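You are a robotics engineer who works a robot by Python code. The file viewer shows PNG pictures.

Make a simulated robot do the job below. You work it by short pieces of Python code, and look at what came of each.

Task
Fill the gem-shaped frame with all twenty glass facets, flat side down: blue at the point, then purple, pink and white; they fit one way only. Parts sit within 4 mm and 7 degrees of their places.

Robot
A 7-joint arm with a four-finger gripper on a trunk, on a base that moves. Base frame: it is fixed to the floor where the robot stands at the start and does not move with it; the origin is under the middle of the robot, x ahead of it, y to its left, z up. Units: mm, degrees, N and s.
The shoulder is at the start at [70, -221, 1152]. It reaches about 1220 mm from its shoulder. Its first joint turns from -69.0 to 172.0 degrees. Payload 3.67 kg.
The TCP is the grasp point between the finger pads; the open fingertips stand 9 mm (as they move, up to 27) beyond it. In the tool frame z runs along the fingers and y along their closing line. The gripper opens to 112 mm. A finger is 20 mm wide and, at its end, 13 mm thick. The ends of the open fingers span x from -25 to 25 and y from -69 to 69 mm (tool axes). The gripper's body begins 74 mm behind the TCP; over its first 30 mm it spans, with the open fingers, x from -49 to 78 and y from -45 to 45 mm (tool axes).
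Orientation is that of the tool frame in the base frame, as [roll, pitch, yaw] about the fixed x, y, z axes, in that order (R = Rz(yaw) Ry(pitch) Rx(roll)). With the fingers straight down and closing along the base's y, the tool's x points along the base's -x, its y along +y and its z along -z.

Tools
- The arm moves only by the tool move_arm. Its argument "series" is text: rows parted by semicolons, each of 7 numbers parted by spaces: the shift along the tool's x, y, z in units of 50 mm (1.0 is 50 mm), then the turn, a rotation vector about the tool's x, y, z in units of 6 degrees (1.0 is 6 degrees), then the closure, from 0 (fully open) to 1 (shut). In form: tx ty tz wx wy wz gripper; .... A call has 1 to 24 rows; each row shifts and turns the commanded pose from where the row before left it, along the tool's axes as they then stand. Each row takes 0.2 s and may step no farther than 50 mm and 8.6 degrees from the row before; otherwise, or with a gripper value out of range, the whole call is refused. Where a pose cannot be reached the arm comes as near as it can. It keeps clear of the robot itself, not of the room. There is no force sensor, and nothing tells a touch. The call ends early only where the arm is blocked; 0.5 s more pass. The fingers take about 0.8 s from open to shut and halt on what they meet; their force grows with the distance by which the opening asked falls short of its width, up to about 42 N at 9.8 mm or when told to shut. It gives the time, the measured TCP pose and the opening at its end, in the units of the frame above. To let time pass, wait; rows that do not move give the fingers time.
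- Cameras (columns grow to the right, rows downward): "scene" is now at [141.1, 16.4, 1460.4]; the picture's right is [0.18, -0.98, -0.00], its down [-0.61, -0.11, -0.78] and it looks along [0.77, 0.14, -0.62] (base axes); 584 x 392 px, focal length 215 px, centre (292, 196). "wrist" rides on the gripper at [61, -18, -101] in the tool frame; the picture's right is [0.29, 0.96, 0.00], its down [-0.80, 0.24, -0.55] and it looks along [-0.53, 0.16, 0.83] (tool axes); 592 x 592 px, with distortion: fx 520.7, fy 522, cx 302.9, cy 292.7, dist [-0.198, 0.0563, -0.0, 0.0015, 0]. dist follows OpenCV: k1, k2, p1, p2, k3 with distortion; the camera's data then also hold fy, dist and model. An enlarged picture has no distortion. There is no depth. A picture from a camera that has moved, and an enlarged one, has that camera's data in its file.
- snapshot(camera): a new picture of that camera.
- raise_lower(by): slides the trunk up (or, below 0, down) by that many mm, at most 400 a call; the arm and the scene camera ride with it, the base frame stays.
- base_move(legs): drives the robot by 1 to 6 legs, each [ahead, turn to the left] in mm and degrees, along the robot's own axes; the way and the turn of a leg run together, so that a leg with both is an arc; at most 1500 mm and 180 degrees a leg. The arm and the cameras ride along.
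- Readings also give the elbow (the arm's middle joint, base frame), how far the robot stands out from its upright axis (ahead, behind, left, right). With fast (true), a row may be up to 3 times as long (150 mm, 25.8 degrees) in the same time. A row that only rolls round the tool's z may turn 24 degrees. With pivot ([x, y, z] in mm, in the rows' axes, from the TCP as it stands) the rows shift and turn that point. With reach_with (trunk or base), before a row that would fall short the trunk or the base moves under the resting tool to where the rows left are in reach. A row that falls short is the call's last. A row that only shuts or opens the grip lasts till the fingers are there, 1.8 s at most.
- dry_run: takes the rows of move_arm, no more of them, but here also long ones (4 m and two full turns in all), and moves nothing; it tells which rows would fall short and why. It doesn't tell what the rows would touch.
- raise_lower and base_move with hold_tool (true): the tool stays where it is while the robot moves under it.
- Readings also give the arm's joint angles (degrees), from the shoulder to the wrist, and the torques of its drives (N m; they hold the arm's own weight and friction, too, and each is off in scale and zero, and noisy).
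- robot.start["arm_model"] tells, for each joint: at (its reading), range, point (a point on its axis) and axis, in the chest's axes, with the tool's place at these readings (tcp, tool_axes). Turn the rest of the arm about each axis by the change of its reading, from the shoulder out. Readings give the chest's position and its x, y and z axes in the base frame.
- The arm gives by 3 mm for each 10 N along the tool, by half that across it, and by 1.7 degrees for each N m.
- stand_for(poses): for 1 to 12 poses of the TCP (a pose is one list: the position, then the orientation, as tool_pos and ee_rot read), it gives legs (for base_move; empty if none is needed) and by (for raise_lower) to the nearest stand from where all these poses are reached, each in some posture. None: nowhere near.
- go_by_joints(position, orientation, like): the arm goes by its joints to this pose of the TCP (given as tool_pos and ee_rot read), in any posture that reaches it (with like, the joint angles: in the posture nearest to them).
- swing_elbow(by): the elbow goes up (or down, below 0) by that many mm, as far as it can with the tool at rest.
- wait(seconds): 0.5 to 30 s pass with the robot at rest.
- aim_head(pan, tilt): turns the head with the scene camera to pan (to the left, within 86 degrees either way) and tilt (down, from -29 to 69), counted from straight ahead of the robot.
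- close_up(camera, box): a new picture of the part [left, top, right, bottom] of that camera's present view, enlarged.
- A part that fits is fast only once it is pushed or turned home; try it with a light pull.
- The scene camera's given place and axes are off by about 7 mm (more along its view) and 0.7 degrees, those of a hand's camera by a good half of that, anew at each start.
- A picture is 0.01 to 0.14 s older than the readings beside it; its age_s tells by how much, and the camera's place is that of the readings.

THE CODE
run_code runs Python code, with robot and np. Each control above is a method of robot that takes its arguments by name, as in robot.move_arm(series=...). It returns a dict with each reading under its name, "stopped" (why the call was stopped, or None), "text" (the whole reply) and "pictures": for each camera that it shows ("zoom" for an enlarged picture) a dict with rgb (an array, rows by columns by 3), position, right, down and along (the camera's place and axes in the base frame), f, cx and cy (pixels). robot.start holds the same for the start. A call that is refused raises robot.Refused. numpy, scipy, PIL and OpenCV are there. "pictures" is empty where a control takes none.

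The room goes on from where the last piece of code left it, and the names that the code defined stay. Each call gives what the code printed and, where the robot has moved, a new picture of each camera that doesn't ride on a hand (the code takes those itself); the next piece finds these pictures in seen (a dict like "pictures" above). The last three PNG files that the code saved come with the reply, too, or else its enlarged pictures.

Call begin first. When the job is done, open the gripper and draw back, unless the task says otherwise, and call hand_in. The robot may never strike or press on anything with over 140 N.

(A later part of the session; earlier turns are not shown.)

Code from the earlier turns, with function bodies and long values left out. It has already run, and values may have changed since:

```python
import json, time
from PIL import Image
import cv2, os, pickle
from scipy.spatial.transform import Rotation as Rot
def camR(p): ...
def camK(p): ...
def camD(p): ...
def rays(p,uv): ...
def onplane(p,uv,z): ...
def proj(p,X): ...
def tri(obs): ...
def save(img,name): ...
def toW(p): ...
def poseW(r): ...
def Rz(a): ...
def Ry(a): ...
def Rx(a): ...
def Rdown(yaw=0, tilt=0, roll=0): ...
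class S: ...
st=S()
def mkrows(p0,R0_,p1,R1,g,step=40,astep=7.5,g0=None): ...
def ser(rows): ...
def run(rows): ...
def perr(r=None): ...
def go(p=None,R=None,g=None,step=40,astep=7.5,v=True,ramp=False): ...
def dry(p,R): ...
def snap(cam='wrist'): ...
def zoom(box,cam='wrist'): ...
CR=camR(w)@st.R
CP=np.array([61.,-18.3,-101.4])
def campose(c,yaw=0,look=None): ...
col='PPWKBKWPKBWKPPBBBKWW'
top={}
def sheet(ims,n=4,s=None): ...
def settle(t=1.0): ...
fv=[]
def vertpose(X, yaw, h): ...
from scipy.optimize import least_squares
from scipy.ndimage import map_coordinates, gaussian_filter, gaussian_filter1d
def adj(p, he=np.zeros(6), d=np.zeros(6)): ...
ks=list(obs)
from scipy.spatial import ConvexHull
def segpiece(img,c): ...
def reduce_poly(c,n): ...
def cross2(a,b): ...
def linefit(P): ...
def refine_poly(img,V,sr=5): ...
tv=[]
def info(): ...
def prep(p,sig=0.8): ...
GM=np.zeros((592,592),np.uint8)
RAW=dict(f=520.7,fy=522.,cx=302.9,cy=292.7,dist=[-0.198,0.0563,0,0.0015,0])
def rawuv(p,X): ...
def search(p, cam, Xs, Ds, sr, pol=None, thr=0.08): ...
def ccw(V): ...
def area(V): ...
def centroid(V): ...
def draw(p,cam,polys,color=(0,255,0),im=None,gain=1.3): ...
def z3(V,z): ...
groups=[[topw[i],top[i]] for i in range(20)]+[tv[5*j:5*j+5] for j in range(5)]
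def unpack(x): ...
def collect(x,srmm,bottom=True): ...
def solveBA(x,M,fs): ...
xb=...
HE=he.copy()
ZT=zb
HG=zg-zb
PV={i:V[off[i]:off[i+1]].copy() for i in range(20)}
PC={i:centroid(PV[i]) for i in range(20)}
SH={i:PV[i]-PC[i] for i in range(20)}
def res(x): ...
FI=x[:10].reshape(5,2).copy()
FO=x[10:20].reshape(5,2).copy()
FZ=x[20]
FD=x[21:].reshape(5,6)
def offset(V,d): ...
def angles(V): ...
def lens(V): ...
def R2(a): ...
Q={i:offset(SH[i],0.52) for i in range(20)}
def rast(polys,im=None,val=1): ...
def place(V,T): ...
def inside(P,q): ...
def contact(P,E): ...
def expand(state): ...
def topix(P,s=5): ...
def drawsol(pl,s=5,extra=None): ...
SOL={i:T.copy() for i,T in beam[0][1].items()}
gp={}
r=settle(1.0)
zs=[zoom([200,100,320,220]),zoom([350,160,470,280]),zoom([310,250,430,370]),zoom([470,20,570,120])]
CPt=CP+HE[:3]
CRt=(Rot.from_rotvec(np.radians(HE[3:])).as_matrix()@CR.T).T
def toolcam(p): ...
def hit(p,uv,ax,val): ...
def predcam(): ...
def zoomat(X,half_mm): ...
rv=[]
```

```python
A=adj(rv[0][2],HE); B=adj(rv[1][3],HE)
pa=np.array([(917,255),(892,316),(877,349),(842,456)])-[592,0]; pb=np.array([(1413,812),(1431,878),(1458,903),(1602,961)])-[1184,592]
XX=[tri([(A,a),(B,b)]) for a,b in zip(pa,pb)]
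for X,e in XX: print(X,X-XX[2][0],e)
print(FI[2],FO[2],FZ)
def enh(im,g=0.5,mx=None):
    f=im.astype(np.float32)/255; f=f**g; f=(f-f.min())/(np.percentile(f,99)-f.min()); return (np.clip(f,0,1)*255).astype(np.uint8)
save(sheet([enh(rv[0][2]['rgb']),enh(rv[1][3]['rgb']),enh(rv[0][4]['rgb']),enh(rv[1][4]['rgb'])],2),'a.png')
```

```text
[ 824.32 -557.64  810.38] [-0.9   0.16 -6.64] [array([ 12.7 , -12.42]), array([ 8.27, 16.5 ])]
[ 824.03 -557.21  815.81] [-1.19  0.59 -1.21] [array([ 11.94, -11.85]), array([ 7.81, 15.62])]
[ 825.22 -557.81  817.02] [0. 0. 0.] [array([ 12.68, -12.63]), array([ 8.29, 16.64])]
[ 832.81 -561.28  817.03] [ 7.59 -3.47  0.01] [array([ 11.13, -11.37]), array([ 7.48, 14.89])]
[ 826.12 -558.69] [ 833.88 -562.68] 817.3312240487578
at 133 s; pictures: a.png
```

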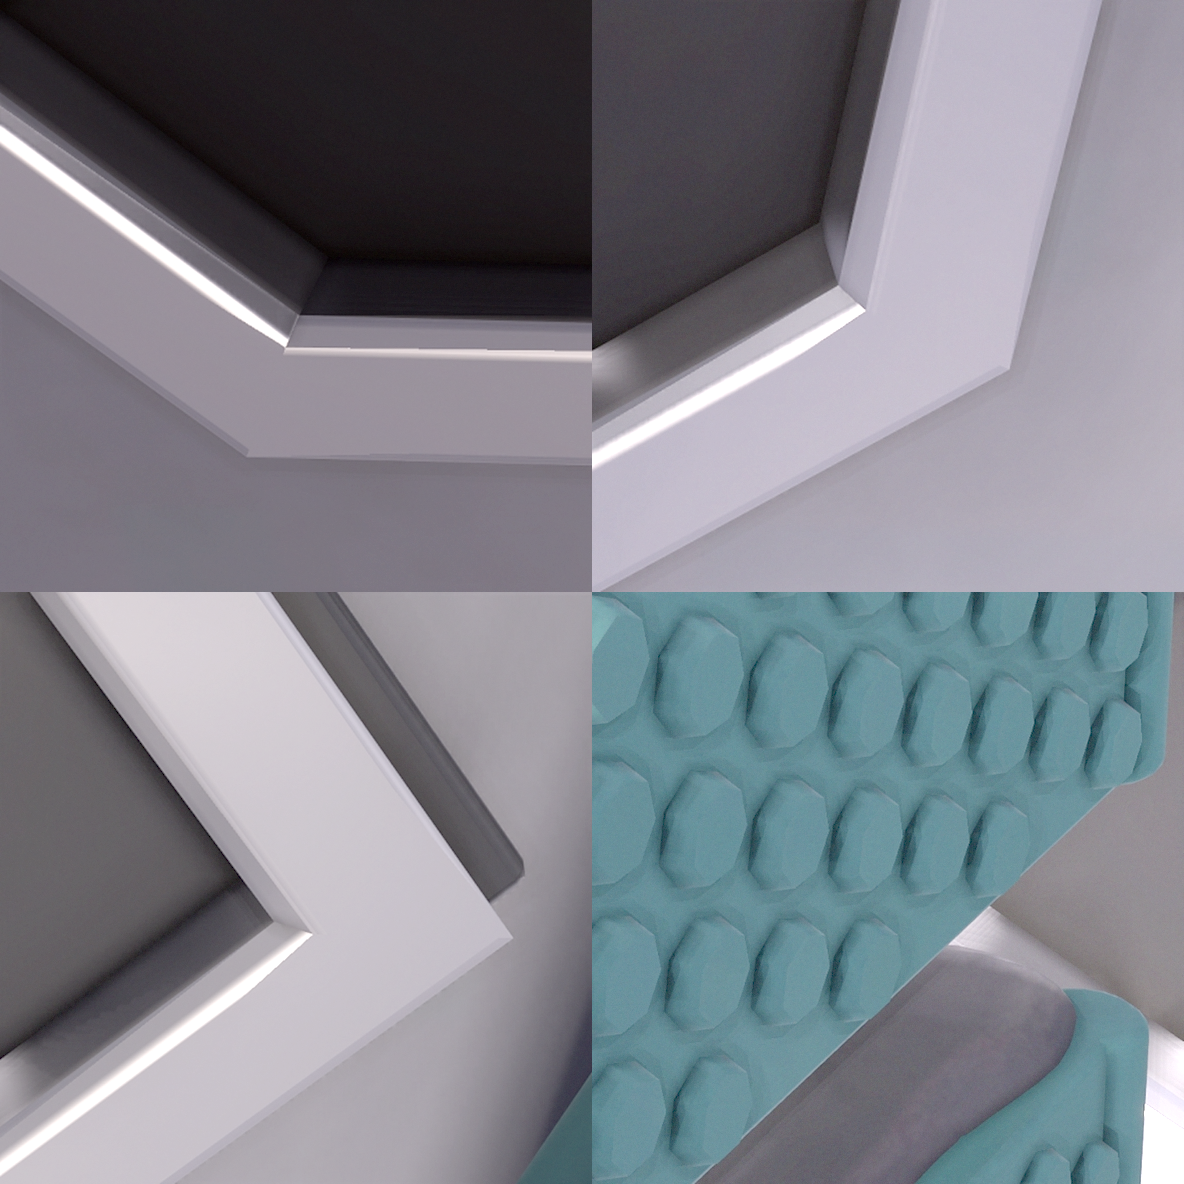

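```python
def search_step(p,cam,Xs,Ds,Ns,sr,mode='rise',thr=0.15):
    # luminance step along outward normal Ns (3D). mode rise: first strong rise going along Ns
    f=prep(p).mean(2); u=proj(cam,Xs); t=proj(cam,Xs+Ds*0.5)-u; t/=np.linalg.norm(t,axis=1,keepdims=True); n=np.c_[t[:,1],-t[:,0]]
    n*=np.sign((n*(proj(cam,Xs+Ns*0.5)-u)).sum(1))[:,None]
    ss=np.arange(-sr-1,sr+1.01,0.5); I=0
    for o in (-2,0,2):
        G=u[:,None]+ss[None,:,None]*n[:,None]+o*t[:,None]; I=I+map_coordinates(f,[G[...,1],G[...,0]],order=1,mode='nearest')/3
    g=np.gradient(I,axis=1)*2
    if mode=='fall': g=-g
    pk=np.zeros_like(g,bool); pk[:,1:-1]=(g[:,1:-1]>=g[:,:-2])&(g[:,1:-1]>g[:,2:])&(g[:,1:-1]>thr)
    if mode=='rise': pk&=g>0.4*g.max(1,keepdims=True); k=pk.argmax(1)
    else: pk&=g>0.4*g.max(1,keepdims=True); k=len(ss)-1-pk[:,::-1].argmax(1)
    ok=pk.any(1); k=np.clip(k,1,len(ss)-2); ar=np.arange(len(k)); a,b,c=g[ar,k-1],g[ar,k],g[ar,k+1]
    o=ss[k]+0.5*np.clip(0.5*(a-c)/(a-2*b+c-1e-9),-1,1)
    H,W=f.shape; ok&=(u[:,0]>3)&(u[:,0]<W-4)&(u[:,1]>3)&(u[:,1]<H-4)
    return u+o[:,None]*n,n,ok,b
def fpoly(q):
    a,b,h1,h2,x,y,th=q
    V=np.array([[-h1,0],[0,-a],[h2,-b],[h2,b],[0,a]]); return V@R2(np.radians(th)).T+[x,y]
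fgroups=[[fv[k]] for k in ks]+[rv[0][1:],rv[1][1:]]
def fsamples(q,zw,wo,step=4):
    W=fpoly(q); O=offset(W,wo); out=[]
    for lv,(Pn,z) in enumerate(((W,zw),(O,zw+0.9))):
        for j in range(5):
            a,b=Pn[j],Pn[(j+1)%5]; l=np.linalg.norm(b-a); n=[38,15,30,15,38][j]; ts=np.linspace(0.02,0.98,n); d=(b-a)/l
            out.append(np.c_[a+ts[:,None]*(b-a),np.full(n,z),np.tile([d[0],d[1],0,d[1],-d[0],0,lv],(n,1))])
    return np.vstack(out)
xf=np.r_[102,61.5,112,46,779.9,-496,-0.75,816.1,8.5,np.vstack([FD,np.zeros((2,6))]).ravel()]
for srmm in (2.5,1.5,1.0,0.8):
    Sm=fsamples(xf[:7],xf[7],xf[8]); M=[]
    for gi,gr in enumerate(fgroups):
        for p in gr:
            cam=adj(p,HE,xf[9+6*gi:15+6*gi]); sr=srmm*p['f']/np.linalg.norm(cam['position']-[770,-495,816])
            w=cam['position']-Sm[:,:3]; facing=(w*Sm[:,6:9]).sum(1)/w[:,2]
            ru=rawuv(cam,Sm[:,:3]); vis=(ru>8).all(1)&(ru<584).all(1); ri=np.clip(ru,0,591).astype(int); vis&=GM[ri[:,1],ri[:,0]]==0
            m,n,ok,g=search_step(p,cam,Sm[:,:3],Sm[:,3:6],Sm[:,6:9],sr,'rise'); ok&=vis&(Sm[:,9]==0)&(facing<0.8); M.append((gi,p,ok,m,n))
            m,n,ok,g=search_step(p,cam,Sm[:,:3],Sm[:,3:6],Sm[:,6:9],sr,'fall',0.1); ok&=vis&(Sm[:,9]==1); M.append((gi,p,ok,m,n))
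    def resf(x):
        Sm=fsamples(x[:7],x[7],x[8]); D=x[9:].reshape(-1,6); out=[(D/np.array([.7,.7,.7,.08,.08,.08])).ravel()]
        for gi,p,ok,m,n in M:
            e=((proj(adj(p,HE,D[gi]),Sm[ok,:3])-m[ok])*n[ok]).sum(1)/(0.15*p['f']/280+0.2)
            out.append(np.sign(e)*np.sqrt(np.log1p(e*e))*0.7)
        return np.concatenate(out)
    s=least_squares(resf,xf,max_nfev=15); xf=s.x; print(xf[:9],np.median(abs(s.fun)),len(s.fun))
print(xf[9:].reshape(-1,6))
FQ=xf[:7].copy(); ZW=xf[7]; WO=xf[8]; FW=fpoly(FQ); print(FW,area(FW))
ims=[]
for gi,p in [(5,rv[0][2]),(5,rv[0][4]),(6,rv[1][2]),(6,rv[1][3])]:
    ims.append(draw(p,adj(p,HE,xf[9+6*gi:15+6*gi]),[z3(FW,ZW),z3(FW,ZW-5.5),z3(offset(FW,1.2),ZW+1.2),z3(offset(FW,WO),ZW+0.9)],im=enh(p['rgb'])))
save(sheet(ims,2),'a.png')
```

```text
[ 102.19   62.04  112.17   46.21  779.56 -495.81   -0.86  815.11    8.93] 0.24219063769478763 1835
[ 102.18   62.04  112.16   46.2   779.55 -495.8    -0.86  815.12    8.92] 0.241529984385574 1832
[ 102.16   62.03  112.13   46.2   779.56 -495.8    -0.86  815.15    8.93] 0.2299877477165682 1792
[ 102.16   62.02  112.12   46.19  779.56 -495.8    -0.86  815.16    8.93] 0.22771951989967304 1783
[[-0.81  0.49 -0.75  0.05  0.07  0.02]
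 [ 0.07 -0.91 -0.55 -0.08  0.03 -0.02]
 [-0.02  0.33  0.27  0.14  0.08 -0.04]
 [ 0.34  0.5   0.09  0.1   0.04  0.06]
 [-0.24  0.43 -0.12 -0.   -0.02 -0.05]
 [-0.13 -0.1  -0.44 -0.05  0.    0.02]
 [ 0.8  -0.75  1.52  0.04  0.01  0.  ]]
[[ 667.45 -494.11]
 [ 778.02 -597.94]
 [ 824.81 -558.51]
 [ 826.68 -434.48]
 [ 781.1  -393.65]] 19038.83087732317
at 133 s; pictures: a.png
```

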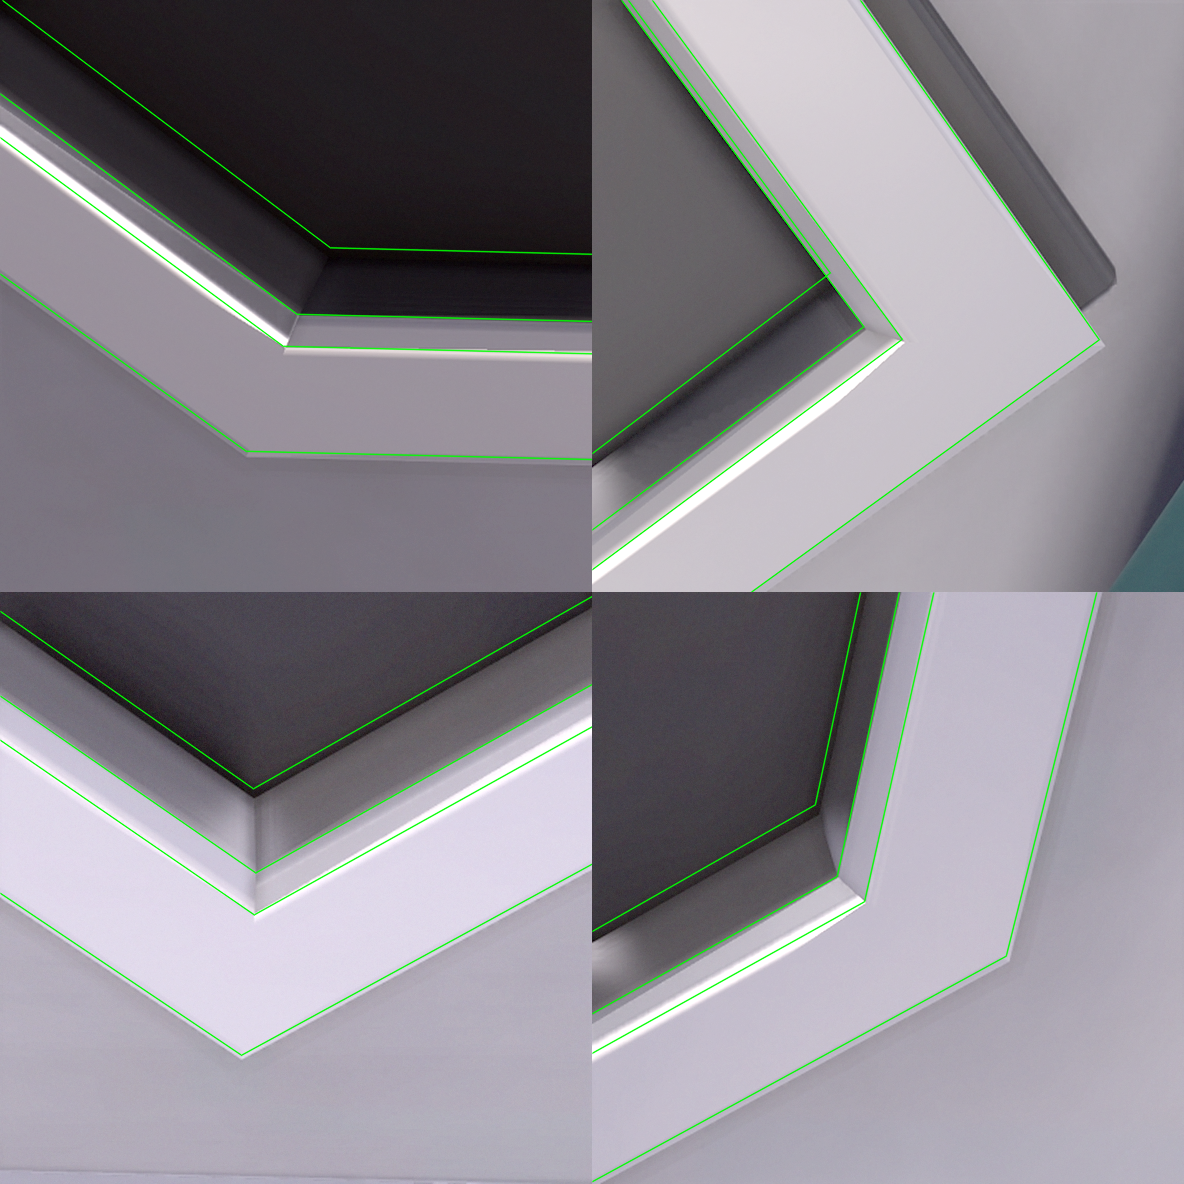

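```python
ZF=ZW-4.8
# shared edges
def edges(P): return [(P[j],P[(j+1)%len(P)]) for j in range(len(P))]
pairs=[];bord=[]
for i in SOL:
    Pi=place(Q[i],SOL[i])
    for j,(a,b) in enumerate(edges(Pi)):
        f=False
        for k in SOL:
            if k==i: continue
            for l,(c,d) in enumerate(edges(place(Q[k],SOL[k]))):
                if np.linalg.norm(a-d)<2.5 and np.linalg.norm(b-c)<2.5:
                    f=True; pairs.append((i,j,k,l))
        if not f:
            l=np.argmin([abs(cross2((d-c)/np.linalg.norm(d-c),a-c))+abs(cross2((d-c)/np.linalg.norm(d-c),b-c)) for c,d in edges(FW)]); bord.append((i,j,l))
print(len(pairs),len(bord))
def resl(x,full=False):
    T=x[:60].reshape(20,3); g,c=x[60:62]; P=[place(SH[i],T[i]) for i in range(20)]; O=[place(offset(SH[i],g/2),T[i]) for i in range(20)]; out=[];o2=[]
    for i,j,k,l in pairs:
        a,b=edges(P[i])[j]; c_,d=edges(P[k])[l]; e=(b-a)/np.linalg.norm(b-a)
        out+=[-cross2(e,c_-a)-g,-cross2(e,d-a)-g]; o2+=[0.3*e@(O[i][j]-O[k][(l+1)%len(O[k])])]
    for i,j,l in bord:
        a,b=edges(P[i])[j]; c_,d=edges(FW)[l]; e=(d-c_)/np.linalg.norm(d-c_); out+=[cross2(e,a-c_)-c,cross2(e,b-c_)-c]
    return np.r_[out,o2]
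s=least_squares(resl,np.r_[np.array([SOL[i] for i in range(20)]).ravel(),0.7,0.35]); print('gap,clear',s.x[60:],'rms',s.fun.std(),abs(s.fun).max())
SOL={i:s.x[3*i:3*i+3].copy() for i in range(20)}
for i in SOL: print(i,col[i],SOL[i][:2],round((np.degrees(SOL[i][2])+180)%360-180,1),PC[i])
def visraw(cam,X,mask):
    ru=rawuv(cam,X); vis=(ru>6).all(1)&(ru<586).all(1); ri=np.clip(ru,0,591).astype(int); vis&=mask[ri[:,1],ri[:,0]]==0
    cc=(X-cam['position'])@camR(cam).T; return vis&(np.hypot(cc[:,0],cc[:,1])/cc[:,2]<0.95)
def trackframe(pics,mask=GM):
    d=np.zeros(6); Sm=fsamples(FQ,ZW,WO)
    for srmm in (2.5,1.2,0.7):
        M=[]
        for p in pics:
            cam=adj(p,HE,d); sr=max(2,srmm*p['f']/np.linalg.norm(cam['position']-[770,-495,816])); vis=visraw(cam,Sm[:,:3],mask)
            w=cam['position']-Sm[:,:3]; facing=(w*Sm[:,6:9]).sum(1)/w[:,2]
            m,n,ok,g=search_step(p,cam,Sm[:,:3],Sm[:,3:6],Sm[:,6:9],sr,'rise'); ok&=vis&(Sm[:,9]==0)&(facing<0.8); M.append((p,ok,m,n))
        def rs(d):
            out=[d/np.array([.7,.7,.7,.06,.06,.06])]
            for p,ok,m,n in M:
                e=((proj(adj(p,HE,d),Sm[ok,:3])-m[ok])*n[ok]).sum(1)/(0.1*srmm*p['f']/200+0.15); out.append(np.sign(e)*np.sqrt(np.log1p(e*e)))
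            return np.concatenate(out)
        d=least_squares(rs,d,max_nfev=10).x
    cam=adj(pics[0],HE,d); Rt=camR(cam).T@CRt; return cam['position']-Rt@CPt,Rt,d
go([769,-476,930],v=False); go([715,-470,900],Rdown(-30)); settle()
def rep(tag):
    p,R,d=trackframe([zoom([70,0,520,450])]); print(tag,'true-cmd',p-st.p,np.degrees(Rot.from_matrix(R@st.R.T).as_rotvec()),'read-cmd',perr()[0],st.last['chest position'])
rep('start')
for dd in [(0,0,0),(0,0,0),(0.5,0,0),(0.5,0,0),(0,0.5,0),(0,-1,0),(0,0,-1),(0,0,-1),(0,0,-3),(-2,0,0),(0,0,-10),(0.3,0,0),(0,0,0)]:
    go(st.p+dd,v=False); settle(0.7); rep(dd)
settle(2); rep('wait')
```

```text
88 18
gap,clear [0.66 0.43] rms 0.039558240422007805 0.2271137694717298
0 P [ 752.53 -555.7 ] -105.3 [ 686.58 -315.42]
1 P [ 752.38 -524.36] -0.5 [ 693.5  -258.16]
2 W [ 809.99 -540.08] -32.7 [ 697.21 -188.58]
3 K [ 783.57 -510.46] -169.8 [ 696.23 -132.66]
4 B [ 694.99 -497.81] 148.8 [ 757.66 -323.08]
5 K [ 779.12 -468.23] 39.0 [ 756.03 -256.02]
6 W [ 814.03 -506.25] -54.6 [ 769.78 -197.83]
7 P [ 772.95 -440.66] -107.5 [ 758.94 -135.83]
8 K [ 782.11 -574.98] 149.4 [ 822.28 -318.56]
9 B [ 705.72 -474.42] 94.4 [ 814.17 -262.85]
10 W [ 813.15 -466.67] -134.6 [ 817.64 -195.39]
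11 K [ 778.95 -414.18] -113.0 [ 822.79 -131.01]
12 P [ 757.  -469.5] 74.2 [ 875.76 -345.14]
13 P [ 750.47 -437.85] 109.4 [ 881.87 -262.39]
14 B [ 733.25 -457.53] -102.3 [ 886.14 -196.77]
15 B [ 742.73 -490.55] 126.5 [ 886.5  -133.86]
16 B [ 718.62 -519.96] -63.3 [ 945.25 -330.43]
17 K [ 790.01 -550.12] 81.6 [ 945.89 -257.02]
18 W [ 796.97 -481.99] -10.9 [ 946.71 -201.32]
19 W [ 807.8  -436.17] 105.7 [ 944.89 -135.31]
at [ 715. -470.  900.] err [ 1.57 -0.51  0.7 ] [ 0.45 -0.03 -0.1 ] w 112.3 q [141.0, 18.4, -29.7, 106.3, 11.2, -32.2, -14.0]
start true-cmd [ 1.61 -0.66 -0.26] [ 0.41  0.11 -0.22] read-cmd [ 1.71 -0.99  1.2 ] [56.1, 156.1, 1151.4]
(0, 0, 0) true-cmd [ 1.59 -0.65 -0.25] [ 0.41  0.11 -0.21] read-cmd [ 1.71 -0.99  1.2 ] [56.0, 156.1, 1151.4]
(0, 0, 0) true-cmd [ 1.58 -0.65 -0.26] [ 0.41  0.11 -0.21] read-cmd [ 1.71 -0.99  1.1 ] [56.1, 156.1, 1151.4]
(0.5, 0, 0) true-cmd [ 0.44 -0.72  0.21] [ 0.4   0.13 -0.23] read-cmd [0.88 0.1  0.9 ] [56.1, 156.1, 1151.4]
(0.5, 0, 0) true-cmd [ 0.71 -0.21  0.34] [ 0.42  0.07 -0.21] read-cmd [ 0.55 -0.28  1.  ] [56.0, 156.1, 1151.4]
(0, 0.5, 0) true-cmd [-0.31 -0.85  0.55] [ 0.44  0.1  -0.22] read-cmd [ 0.39 -0.08  0.8 ] [56.0, 156.1, 1151.4]
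(0, -1, 0) true-cmd [-0.11 -0.39 -0.02] [ 0.44  0.1  -0.21] read-cmd [0.59 0.31 0.2 ] [56.1, 156.1, 1151.4]
(0, 0, -1) true-cmd [ 0.21 -0.72 -0.4 ] [ 0.36  0.17 -0.24] read-cmd [-0.7   0.58 -0.3 ] [56.0, 156.1, 1151.4]
(0, 0, -1) true-cmd [-0.56 -0.87 -1.02] [ 0.37  0.13 -0.23] read-cmd [-0.61 -1.16 -0.7 ] [56.0, 156.1, 1151.4]
(0, 0, -3) true-cmd [-0.7  -1.48 -1.23] [ 0.42  0.14 -0.22] read-cmd [-0.34  0.12 -1.5 ] [56.0, 156.1, 1151.4]
(-2, 0, 0) true-cmd [-1.15 -1.3  -1.17] [ 0.38  0.18 -0.23] read-cmd [-1.   -0.69 -0.3 ] [56.1, 156.0, 1151.4]
(0, 0, -10) true-cmd [ 0.57 -0.86 -1.03] [ 0.41  0.13 -0.21] read-cmd [ 1.22  0.08 -0.3 ] [56.1, 156.0, 1151.4]
(0.3, 0, 0) true-cmd [-0.19 -1.46 -0.1 ] [ 0.41  0.16 -0.22] read-cmd [ 0.05 -1.09  1.  ] [56.1, 156.1, 1151.4]
(0, 0, 0) true-cmd [-0.2  -1.47 -0.14] [ 0.41  0.16 -0.22] read-cmd [ 0.05 -1.09  1.  ] [56.1, 156.1, 1151.4]
wait true-cmd [-0.2  -1.48 -0.12] [ 0.41  0.16 -0.22] read-cmd [ 0.05 -1.09  1.  ] [56.1, 156.1, 1151.4]
at 156 s; pictures: scene, 342_zoom.png, 345_zoom.png, 347_zoom.png
```

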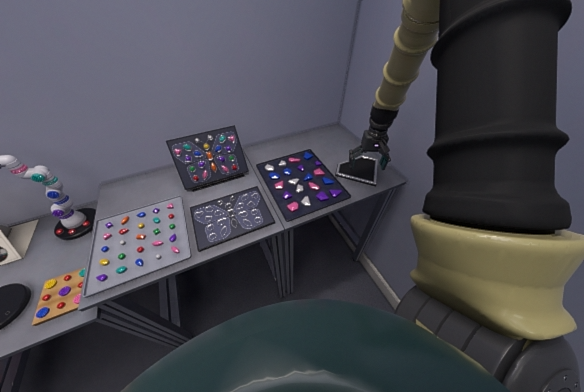

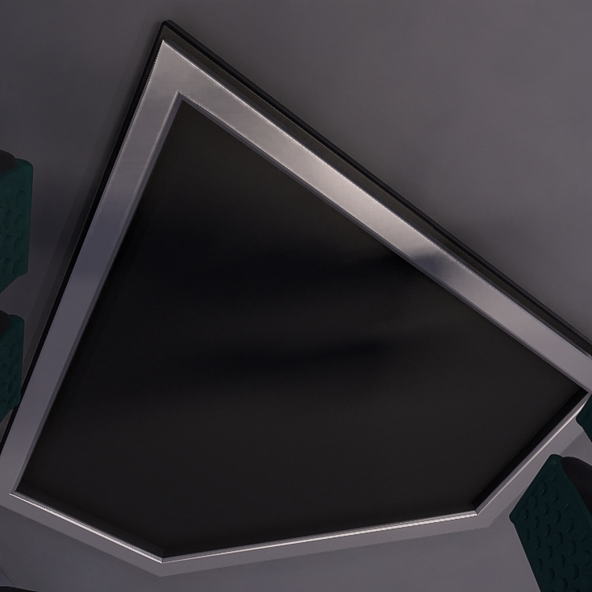

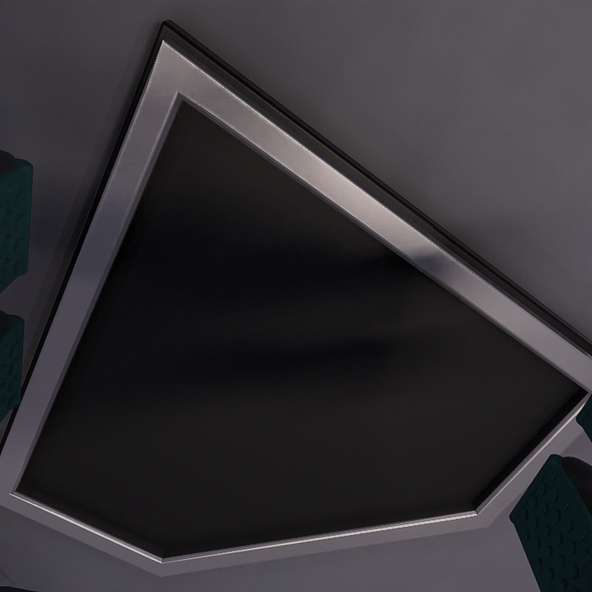

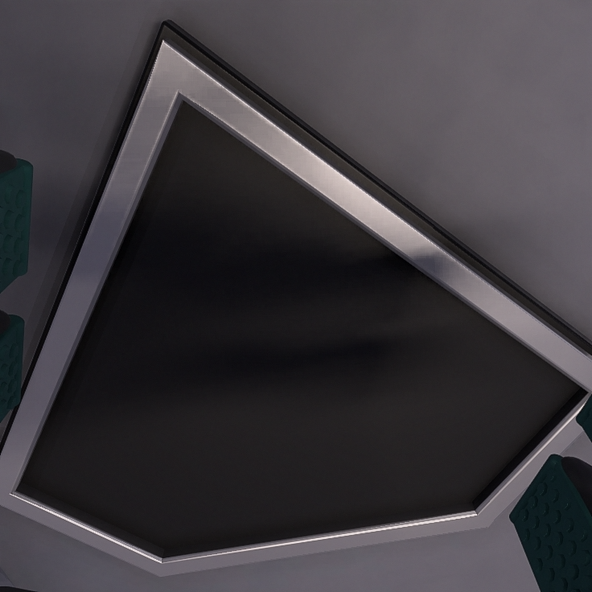

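```python
Image.fromarray(np.zeros((8,8,3),np.uint8)).save('a.png')
last=[None]
def rep(tag,mask=GM):
    p,R,d=trackframe([zoom([70,0,520,450])],mask); e=p-st.p
    print(tag,'err',e,'d',None if last[0] is None else e-last[0],'rot',np.degrees(Rot.from_matrix(R@st.R.T).as_rotvec())); last[0]=e
rep('s')
for dd,n in [((0.05,0,0),1),((0.05,0,0),1),((0.1,0,0),1),((0,0.1,0),1),((0.2,0,0),1),((0,0.2,0),1),((0.5,0,0),10),((0,0.5,0),10),((0,0,-1),10),((0,0,2),10),((0,0,-2),10),((0.3,0,0),24)]:
    go(st.p+dd,v=False,step=np.linalg.norm(dd)/n); settle(0.7); rep((dd,n))
for g in (0.03,0.06,0.03,0.0):
    go(g=g,v=False); settle(0.7); rep(('g',g))
```

```text
s err [-0.2  -1.48 -0.12] d None rot [ 0.41  0.16 -0.22]
((0.05, 0, 0), 1) err [-0.25 -1.48 -0.13] d [-0.05  0.   -0.01] rot [ 0.41  0.16 -0.22]
((0.05, 0, 0), 1) err [-0.3  -1.48 -0.14] d [-0.06 -0.   -0.01] rot [ 0.41  0.16 -0.21]
((0.1, 0, 0), 1) err [-0.4  -1.48 -0.14] d [-0.1  0.  -0. ] rot [ 0.41  0.16 -0.22]
((0, 0.1, 0), 1) err [-0.68 -0.77  0.31] d [-0.27  0.7   0.45] rot [ 0.41  0.14 -0.21]
((0.2, 0, 0), 1) err [-1.07 -0.45 -1.12] d [-0.4   0.32 -1.43] rot [ 0.41  0.14 -0.23]
((0, 0.2, 0), 1) err [-1.1  -0.64 -1.12] d [-0.02 -0.19  0.  ] rot [ 0.41  0.14 -0.23]
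((0.5, 0, 0), 10) err [-1.59 -0.64 -1.1 ] d [-0.5   0.    0.01] rot [ 0.41  0.14 -0.23]
((0, 0.5, 0), 10) err [-1.6  -1.14 -1.11] d [-0.01 -0.5  -0.  ] rot [ 0.41  0.14 -0.23]
((0, 0, -1), 10) err [-1.37 -1.25 -0.91] d [ 0.23 -0.11  0.2 ] rot [ 0.38  0.13 -0.22]
((0, 0, 2), 10) err [-0.68 -0.87 -0.43] d [0.69 0.39 0.49] rot [ 0.43  0.14 -0.2 ]
((0, 0, -2), 10) err [-1.48 -0.52 -0.62] d [-0.8   0.34 -0.19] rot [ 0.41  0.22 -0.23]
((0.3, 0, 0), 24) err [-1.77 -0.53 -0.62] d [-0.29 -0.   -0.  ] rot [ 0.42  0.22 -0.23]
('g', 0.03) err [-1.65 -1.03 -1.28] d [ 0.12 -0.5  -0.66] rot [ 0.41  0.16 -0.22]
('g', 0.06) err [-1.97 -0.33 -0.99] d [-0.32  0.69  0.29] rot [ 0.5   0.1  -0.19]
('g', 0.03) err [-1.77 -0.72 -0.42] d [ 0.2  -0.39  0.57] rot [ 0.28 -0.26 -0.23]
('g', 0.0) err [-1.77 -0.54 -0.69] d [ 0.01  0.18 -0.27] rot [ 0.32 -0.25 -0.22]
at 189 s; pictures: scene, a.png
```

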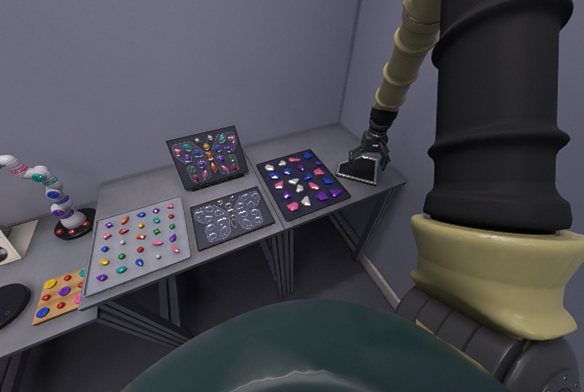

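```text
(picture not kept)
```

```python
Tc=toolcam(RAW)
for w_,uv_ in [(112,[(566,256),(470,398),(83,112)]),(67.3,[(467,202),(391,347),(199,121)]),(50.1,[(1026-592,189),(955-592,337),(828-592,130)]),(39,[(1598-1184,181),(1530-1184,330),(1442-1184,134)]),(28,[(395,767-592),(329,917-592),(280,731-592)]),(17.5,[(966-592,761-592),(903-592,910-592),(893-592,738-592)])]:
    print(w_,hit(Tc,uv_[:1],0,24.7),hit(Tc,uv_[1:2],0,-24.3),hit(Tc,uv_[2:],0,24.7),'|',hit(Tc,uv_[:2],1,w_/2).ravel())
# crown: fit scale and height on tray views
he,zg,zb,V,D=unpack(xb)
def tablepoly(V,s): 
    c=V.mean(0); return c+s*((V+np.roll(V,-1,0))/2-c)
def edgescore(p,cam,P):
    f=prep(p); 
    if 'gm' not in p: p['gm']=np.sqrt((cv2.Sobel(f,cv2.CV_32F,1,0)**2+cv2.Sobel(f,cv2.CV_32F,0,1)**2).sum(2))
    X=np.vstack([P+t*(np.roll(P,-1,0)-P) for t in np.linspace(.1,.9,7)]); u=proj(cam,X)
    if (u<0).any() or (u>591).any(): return 0
    return np.minimum(map_coordinates(p['gm'],[u[:,1],u[:,0]],order=1),3).mean()
cams=[(p,adj(p,he,D[gi])) for gi,gr in enumerate(groups) for p in gr[1:]]
CRN={}
for i in range(20):
    ss_=np.arange(0.45,0.66,0.005); sc=[edgescore(top[i],adj(top[i],he,D[i]),z3(tablepoly(PV[i],s_),zg+3.5)) for s_ in ss_]; s_=ss_[np.argmax(sc)]
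    hs=np.arange(1,7,0.1); sc=[sum(edgescore(p,c,z3(tablepoly(PV[i],s_),zg+h)) for p,c in cams[20:]) for h in hs]
    CRN[i]=(s_,hs[np.argmax(sc)]); print(i,round(s_,3),round(CRN[i][1],1),round(area(PV[i])))
ims=[]
for k in (3,24):
    cam=adj(tv[k],he,D[20+k//5]); ims.append(draw(tv[k],cam,[z3(tablepoly(PV[i],CRN[i][0]),zg+CRN[i][1]) for i in range(20)]))
for i in (0,17):
    ims.append(draw(top[i],adj(top[i],he,D[i]),[z3(tablepoly(PV[i],CRN[i][0]),zg+CRN[i][1]),z3(PV[i],zg)]))
save(sheet(ims,2),'a.png')
```

```text
112 [[24.7  57.46  5.66]] [[-24.3   56.34   5.28]] [[ 24.7  -56.28   6.5 ]] | [ 25.41  56.     3.71 -23.91  56.     4.82]
67.3 [[24.7  34.28 20.27]] [[-24.3   33.76  20.26]] [[ 24.7  -33.71  20.21]] | [ 25.14  33.65  18.9  -24.12  33.65  20.02]
50.1 [[24.7  25.43 21.92]] [[-24.3   24.99  21.8 ]] [[ 24.7  -24.98  21.11]] | [ 25.02  25.05  20.91 -24.41  25.05  21.95]
39 [[24.7  20.19 23.1 ]] [[-24.3   19.75  23.18]] [[ 24.7  -19.81  22.76]] | [ 25.34  19.5   21.04 -23.76  19.5   22.43]
28 [[24.7  15.04 23.04]] [[-24.3   14.46  23.56]] [[ 24.7  -14.44  23.79]] | [ 25.81  14.    19.48 -23.14  14.    21.94]
17.5 [[24.7   9.41 22.56]] [[-24.3    8.93  24.8 ]] [[24.7  -9.19 23.15]] | [ 25.54   8.75  19.88 -23.77   8.75  24.05]
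0 0.53 3.4 1073
1 0.535 3.7 1299
2 0.52 3.5 993
3 0.54 3.8 1111
4 0.545 3.5 1010
5 0.535 3.7 891
6 0.53 3.6 807
7 0.495 4.7 746
8 0.545 3.5 1085
9 0.525 3.9 773
10 0.52 3.5 773
11 0.515 3.8 936
12 0.505 3.3 412
13 0.54 3.5 573
14 0.54 3.5 886
15 0.545 3.6 1159
16 0.545 3.4 1177
17 0.55 3.3 826
18 0.535 3.6 635
19 0.54 3.7 1002
at 189 s; pictures: a.png
```

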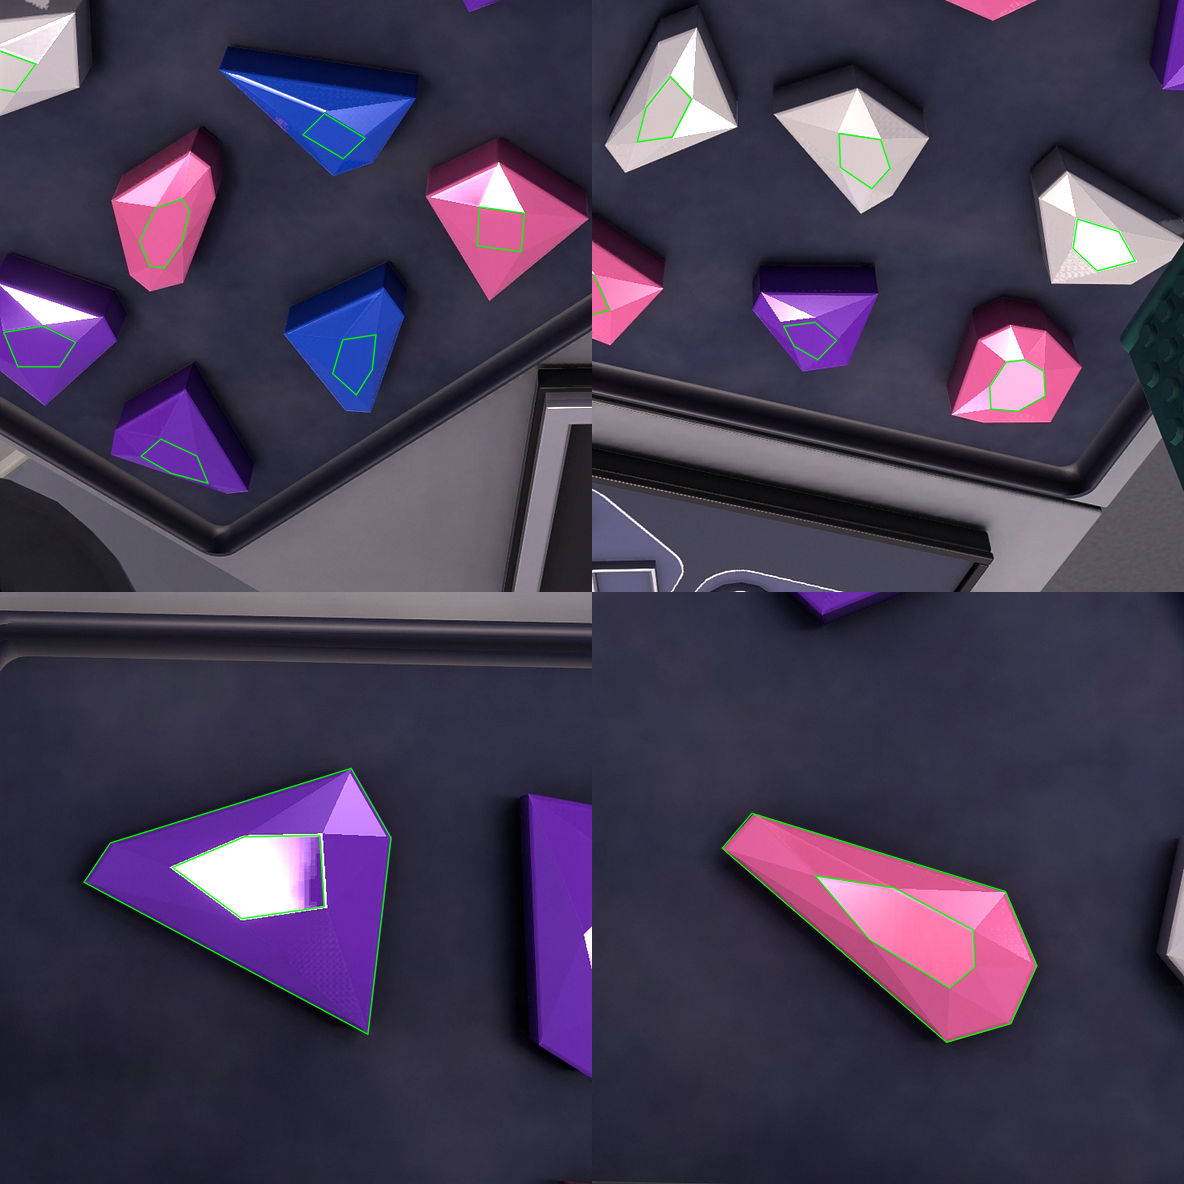

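```python
HC=3.55; HT=HG+HC
TIP0=26.0
def tipz(w): return TIP0-65+np.sqrt(65**2-(w/2-10.5)**2)
def box(x0,x1,y0,y1,z0,z1): return np.array([[x,y,z] for x in (x0,x1) for y in (y0,y1) for z in (z0,z1)],float)
def gripmask(w,mg=0.8):
    m=np.zeros((592,592),np.uint8); zt=24.5-65+np.sqrt(65**2-(w/2-10.5)**2)
    for sy in (-1,1):
        for x0,x1 in ((5,25.3),(-25,-4.6)):
            parts=[box(x0-mg,x1+mg,w/2-mg,w/2+13+mg,zt-34,zt+mg),box(x0-2,x1+3,w/2+1,w/2+20,zt-50,zt-30),
                   np.vstack([box(x0-2,x1+2,w/2+0,w/2+18,zt-48,zt-44),box(x0-2,x1+2,9,29,-72,-70)])]
            for B in parts:
                B=B*[1,sy,1]; H=ConvexHull(B); P=np.vstack([B[s[a]]+t*(B[s[b]]-B[s[a]]) for s in H.simplices for a,b in ((0,1),(1,2),(2,0)) for t in np.linspace(0,1,8)])
                c=(P-CPt)@CRt.T; P=P[(c[:,2]>5)&(np.hypot(c[:,0],c[:,1])<1.05*c[:,2])]
                if len(P)>3: cv2.fillConvexPoly(m,cv2.convexHull(np.round(proj(Tc,P)).astype(np.int32)),1)
    cv2.fillPoly(m,[np.array([(0,440),(110,445),(165,525),(592,575),(592,592),(0,592)])],1)
    return m
_gmc={}
def gmask(w):
    k=round(w*2)/2
    if k not in _gmc: _gmc[k]=gripmask(k)
    return _gmc[k]
class Model: pass
MD={}
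for i in range(20):
    m=Model(); V=SH[i]; n=len(V); Tb=tablepoly(V,0.54)
    m.v=np.vstack([z3(V,0),z3(V,HG),z3(Tb,HT)]); m.eq=np.unique(np.round(ConvexHull(m.v).equations,5),axis=0)
    S_=[]
    for j in range(n):
        k=(j+1)%n; d=V[k]-V[j]; l=np.linalg.norm(d); d=d/l; nn=np.array([d[1],-d[0],0]); ts=np.linspace(1.2/l,1-1.2/l,max(3,int(l/2.2)))
        cn=np.cross(np.r_[d,0],m.v[2*n+j]-m.v[n+j]); cn/=np.linalg.norm(cn)
        for t in ts:
            q=V[j]+t*(V[k]-V[j]); S_.append(np.r_[q,HG,d,0,nn,cn,1]); S_.append(np.r_[q,0,d,0,nn,0,0,-1,0])
        pn=V[j]-V[j-1]; pn=np.array([pn[1],-pn[0],0])/np.linalg.norm(pn)
        for z in (2,4.3,6.6,9): S_.append(np.r_[V[j],z,0,0,1,nn,pn,2])
    m.s=np.array(S_); MD[i]=m
def P6(T,z): return np.r_[T[:2],z],Rz(np.degrees(T[2]))
OB={i:(np.r_[PC[i],ZT],np.eye(3)) for i in range(20)}   # piece poses
FP=[np.zeros(3),np.eye(3)]  # frame displacement about FC
FCn=np.r_[FQ[4:6],ZF]
def fr_apply(X): return (X-FCn)@FP[1].T+FCn+FP[0]
FS=fsamples(FQ,ZW,WO+0.1)
FS=np.vstack([FS,(FS+np.roll(FS,-1,0))[(FS[:,3:]==np.roll(FS,-1,0)[:,3:]).all(1)]/2])
def occluded(o,X,eq,t,R,mg=0.0):
    ol=(o-t)@R; Xl=(X-t)@R; d=Xl-ol; a=eq[:,:3]@ol+eq[:,3]-mg; b=d@eq[:,:3].T
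    with np.errstate(divide='ignore',invalid='ignore'):
        s=-a/b
    t0=np.where(b<0,s,-np.inf).max(1); t1=np.where(b>0,s,np.inf).min(1)
    return (t0<t1)&(t0<1-0.3/np.linalg.norm(d,axis=1))&(t1>0)
def rim_occ(o,X):
    # piece points below the rim top hidden by the rim
    zt=ZW+1.2+FP[0][2]; s=np.clip((zt-X[:,2])/(o[2]-X[:,2]),0,1); Y=X+(o-X)*s[:,None]; W=fr_apply(z3(offset(FW,0.3),0))[:,:2]
    e=np.roll(W,-1,0)-W; e/=np.linalg.norm(e,axis=1)[:,None]
    ins=lambda Z: (cross2(e[None],Z[:,None,:2]-W[None])).min(1)>0
    return (X[:,2]<zt)&ins(X)&~ins(Y)
def jac_pts(cam,X):
    Rc=camR(cam); c=(X-cam['position'])@Rc.T; f=cam['f']; z=c[:,2]
    J=np.zeros((len(X),2,3)); J[:,0,0]=f/z; J[:,1,1]=f/z; J[:,0,2]=-f*c[:,0]/z**2; J[:,1,2]=-f*c[:,1]/z**2
    return J@Rc
def track(pics,w,free={},use=None,held=None,srs=(2.5,1.3,0.7,0.45),frame=True,ffree=0,d0=None,camsig=(0.7,0.06)):
    """free: {i:(sig_xy,sig_z,sig_tilt,sig_yaw)}; held:(i,t,R) in tool frame. pics: undistorted zooms from one pose"""
    mask=gmask(w); d=np.zeros(6) if d0 is None else d0.copy(); ob=dict(OB); fp0=[FP[0].copy(),FP[1].copy()]
    ids=[i for i in (use if use is not None else OB) if held is None or i!=held[0]]
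    free=dict(free); hp=None
    if held is not None: hi=held[0]; hp=[held[1].copy(),held[2].copy()]; ids=ids+[hi]; free.setdefault(hi,(2,1,3,5))
    fl=[i for i in ids if i in free]; idx={i:12+6*k for k,i in enumerate(fl)}; N=12+6*len(fl); acc=np.zeros(N); acc[:6]=d
    sig=np.r_[[camsig[0]]*3,[camsig[1]]*3,[max(ffree,1e-3)]*2,1e-3,1e-3,1e-3,max(ffree*0.5,1e-3)]
    for i in fl: a,b,c,e=free[i]; sig=np.r_[sig,a,a,max(b,1e-3),max(c,1e-3),max(c,1e-3),e]
    def tool():
        cam=adj(pics[0],HE,d); Rt=camR(cam).T@CRt; return cam['position']-Rt@CPt,Rt
    for srmm in srs:
        tp,tR=tool()
        if hp: ob[hi]=(tp+tR@hp[0],tR@hp[1])
        M=[]
        for p in pics:
            cam=adj(p,HE,d); o=cam['position']; H_,W_=p['rgb'].shape[:2]
            def vis(X,me):
                u=proj(cam,X); v=(u>4).all(1)&(u<W_-5).all(1)&((X-o)@cam['along']>20)
                if v.any(): v&=visraw(cam,X,mask)
                if not v.any(): return v
                for k in ob:
                    if k!=me and np.min(np.linalg.norm(X[v,:2]-ob[k][0][:2],axis=1))<60+1.2*max(0,ob[k][0][2]-ZF):
                        vi=np.nonzero(v)[0]; v[vi[occluded(o,X[vi],MD[k].eq,*ob[k],mg=0.1)]]=False
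                        if not v.any(): break
                return v
            if frame:
                X=fr_apply(FS[:,:3]); Dd=FS[:,3:6]@FP[1].T; Nn=FS[:,6:9]@FP[1].T; v=vis(X,-1); wv=o-X; facing=(wv*Nn).sum(1)/wv[:,2]
                for lv,mode in ((0,'rise'),(1,'fall')):
                    vv=v&(FS[:,9]==lv)&(facing<0.8)
                    if lv==0 and vv.any(): vv&=vis(X-Nn*0.35,-1)
                    if vv.any():
                        pxmm=p['f']/np.median(np.linalg.norm(wv[vv],axis=1))
                        m,n,ok,g=search_step(p,cam,X[vv],Dd[vv],Nn[vv],max(2,srmm*pxmm),mode,0.12 if lv==0 else 0.08)
                        M.append((p,'F',FS[vv][ok,:3],m[ok],n[ok],pxmm,1.0 if lv==0 else 0.4))
            for i in ids:
                t,R=ob[i]; s=MD[i].s; X=s[:,:3]@R.T+t; ol=(o-t)@R; wv=ol-s[:,:3]; wv/=np.linalg.norm(wv,axis=1)[:,None]
                f1=(wv*s[:,6:9]).sum(1); f2=(wv*s[:,9:12]).sum(1); ty=s[:,12]
                c=((ty==1)&(f2>0.1)&((f1<-0.0)|(f1>0.12)))|((ty==0)&(f1>0.2)&(col[i]!='W'))|((ty==2)&(f1*f2<0)&(np.maximum(f1,f2)>0.1)&(col[i]!='W'))
                if not c.any(): continue
                ci=np.nonzero(c)[0]; v=vis(X[ci],i); ci=ci[v]
                if len(ci): ci=ci[~rim_occ(o,X[ci])]
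                if not len(ci): continue
                pxmm=p['f']/np.linalg.norm(o-t)
                for tsel,wt in ((ty[ci]==1,1.0),(ty[ci]!=1,0.4)):
                    cj=ci[tsel]
                    if not len(cj): continue
                    if wt==1.0: m,n,ok=search_girdle(p,cam,X[cj],s[cj,3:6]@R.T,s[cj,6:9]@R.T,max(2,srmm*pxmm),col[i])
                    else: m,n,ok,g=search(p,cam,X[cj],s[cj,3:6]@R.T,max(2,min(srmm,1.0)*pxmm),thr=0.1)
                    M.append((p,i,s[cj][ok,:3],m[ok],n[ok],pxmm,wt))
        for it in range(4):
            H=np.diag(1/sig**2); gvec=acc/sig**2; tp,tR=tool(); stats={}
            if hp: ob[hi]=(tp+tR@hp[0],tR@hp[1])
            cams_={id(p):adj(p,HE,d) for p in pics}
            for p,i,Xl,m,n,pxmm,wt in M:
                if not len(Xl): continue
                cam=cams_[id(p)]; c0=FCn if i=='F' else ob[i][0]; X=fr_apply(Xl) if i=='F' else Xl@ob[i][1].T+ob[i][0]
                e=((proj(cam,X)-m)*n).sum(1)/pxmm; G=np.einsum('ni,nij->nj',n,jac_pts(cam,X))/pxmm
                sg=0.04+0.12*srmm+0.15/pxmm; wg=wt/(1+(e/sg)**2)**2/sg**2*0.5
                J=np.zeros((len(X),N))
                if not(hp and i==hi): J[:,:3]=-G; J[:,3:6]=-np.cross(X-cam['position'],G)*np.pi/180
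                k=6 if i=='F' else idx.get(i)
                if k is not None: J[:,k:k+3]=G; J[:,k+3:k+6]=np.cross(X-c0,G)*np.pi/180
                H+=J.T@(J*wg[:,None]); gvec+=J.T@(wg*e); stats.setdefault(i,[]).append(e if wt==1 else e[:0])
            dx=-np.linalg.solve(H,gvec); acc+=dx; d=acc[:6].copy(); rot=lambda v: Rot.from_rotvec(np.radians(v)).as_matrix()
            FP[0]=FP[0]+dx[6:9]; FP[1]=rot(dx[9:12])@FP[1]
            for i in fl:
                k=idx[i]
                if hp and i==hi: hp=[hp[0]+tR.T@dx[k:k+3],tR.T@rot(dx[k+3:k+6])@tR@hp[1]]
                else: ob[i]=(ob[i][0]+dx[k:k+3],rot(dx[k+3:k+6])@ob[i][1])
    r=S(); r.tp,r.tR=tool(); r.d=d; r.fp=[FP[0],FP[1]]; FP[0],FP[1]=fp0
    if hp: ob[hi]=(r.tp+r.tR@hp[0],r.tR@hp[1]); r.held=(hi,hp[0],hp[1])
    sd=np.sqrt(np.diag(np.linalg.inv(H))); r.sd={i:sd[idx[i]:idx[i]+6] for i in fl}; r.sd['cam']=sd[:6]; r.sd['F']=sd[6:12]
    r.ob=ob; r.q={i:(sum(len(a) for a in e),float(np.mean(abs(np.concatenate(e))<0.2)) if sum(len(a) for a in e) else 0) for i,e in stats.items()}; r.M=M; r.pics=pics; r.w=w; r.ids=ids
    return r
def search_girdle(p,cam,Xs,Ds,Ns,sr,c):
    # strongest fall of the facet's own brightness going outward
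    f=prep(p); u=proj(cam,Xs); t=proj(cam,Xs+Ds*0.5)-u; t/=np.linalg.norm(t,axis=1,keepdims=True); n=np.c_[t[:,1],-t[:,0]]
    n*=np.sign((n*(proj(cam,Xs+Ns*0.5)-u)).sum(1))[:,None]
    key='ch'+c
    if key not in p: p[key]=f@np.array({'B':[-.35,.1,1.],'P':[.3,-.5,.9],'K':[.9,-.2,.2],'W':[.3,.4,.3]}[c],np.float32)
    ss=np.arange(-sr-1,sr+1.01,0.5); I=0
    for o in (-1.5,0,1.5):
        G=u[:,None]+ss[None,:,None]*n[:,None]+o*t[:,None]; I=I+map_coordinates(p[key],[G[...,1],G[...,0]],order=1,mode='nearest')/3
    g=-np.gradient(I,axis=1)*2; gw=g*np.exp(-0.5*(ss/(sr*1.0))**2)[None]
    k=gw[:,1:-1].argmax(1)+1; ar=np.arange(len(k)); a,b,c_=g[ar,k-1],g[ar,k],g[ar,k+1]; ok=(b>0.12)&(b>=a)&(b>=c_)
    o=ss[k]+0.5*np.clip(0.5*(a-c_)/(a-2*b+c_-1e-9),-1,1)
    return u+o[:,None]*n,n,ok
def show(r,k=0,extra=[],gain=1.4,pts=True):
    p=r.pics[k]; cam=adj(p,HE,r.d); im=np.clip(p['rgb']*gain,0,255).astype(np.uint8)
    for i in r.ids:
        t,R=r.ob[i]
        if (t-cam['position'])@cam['along']>0.75*np.linalg.norm(t-cam['position']): draw(p,cam,[z3(SH[i],HG)@R.T+t],(0,255,0),im)
    W=(z3(FW,ZW)-FCn)@r.fp[1].T+FCn+r.fp[0]
    if ((W-cam['position'])@cam['along']>10).all(): draw(p,cam,[W],(0,255,255),im)
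    draw(p,cam,extra,(255,255,0),im)
    if pts:
        for pp,i,Xl,m,n,_,wt in r.M:
            if pp is p:
                for q in m: cv2.circle(im,tuple(np.round(q*16).astype(int)),16,(255,0,0) if wt==1 else (255,160,0),-1,cv2.LINE_AA,4)
    return im
go([760,-485,870],Rdown(-30),g=0.7); settle()
w=snap(); im=np.clip(w['rgb']*1.5,0,255).astype(np.uint8); im[gmask(34)>0,0]+=50
t0=time.time(); r=track([zoom([0,0,592,592])],34); print(time.time()-t0,r.tp-st.p,r.q,r.sd)
save(sheet([im,show(r)],2),'a.png')
```

```text
at [ 760. -485.  870.] err [-3.13 -0.22 -2.2 ] [ 0.41  0.11 -0.2 ] w 33.6 q [135.3, 20.2, -27.2, 99.1, 11.5, -33.7, -12.9]
1.5822436809539795 [-1.81 -0.83 -2.65] {'F': (140, 0.9857142857142858)} {'cam': array([0.16, 0.12, 0.1 , 0.03, 0.05, 0.02]), 'F': array([0., 0., 0., 0., 0., 0.])}
at 191 s; pictures: scene, a.png
```

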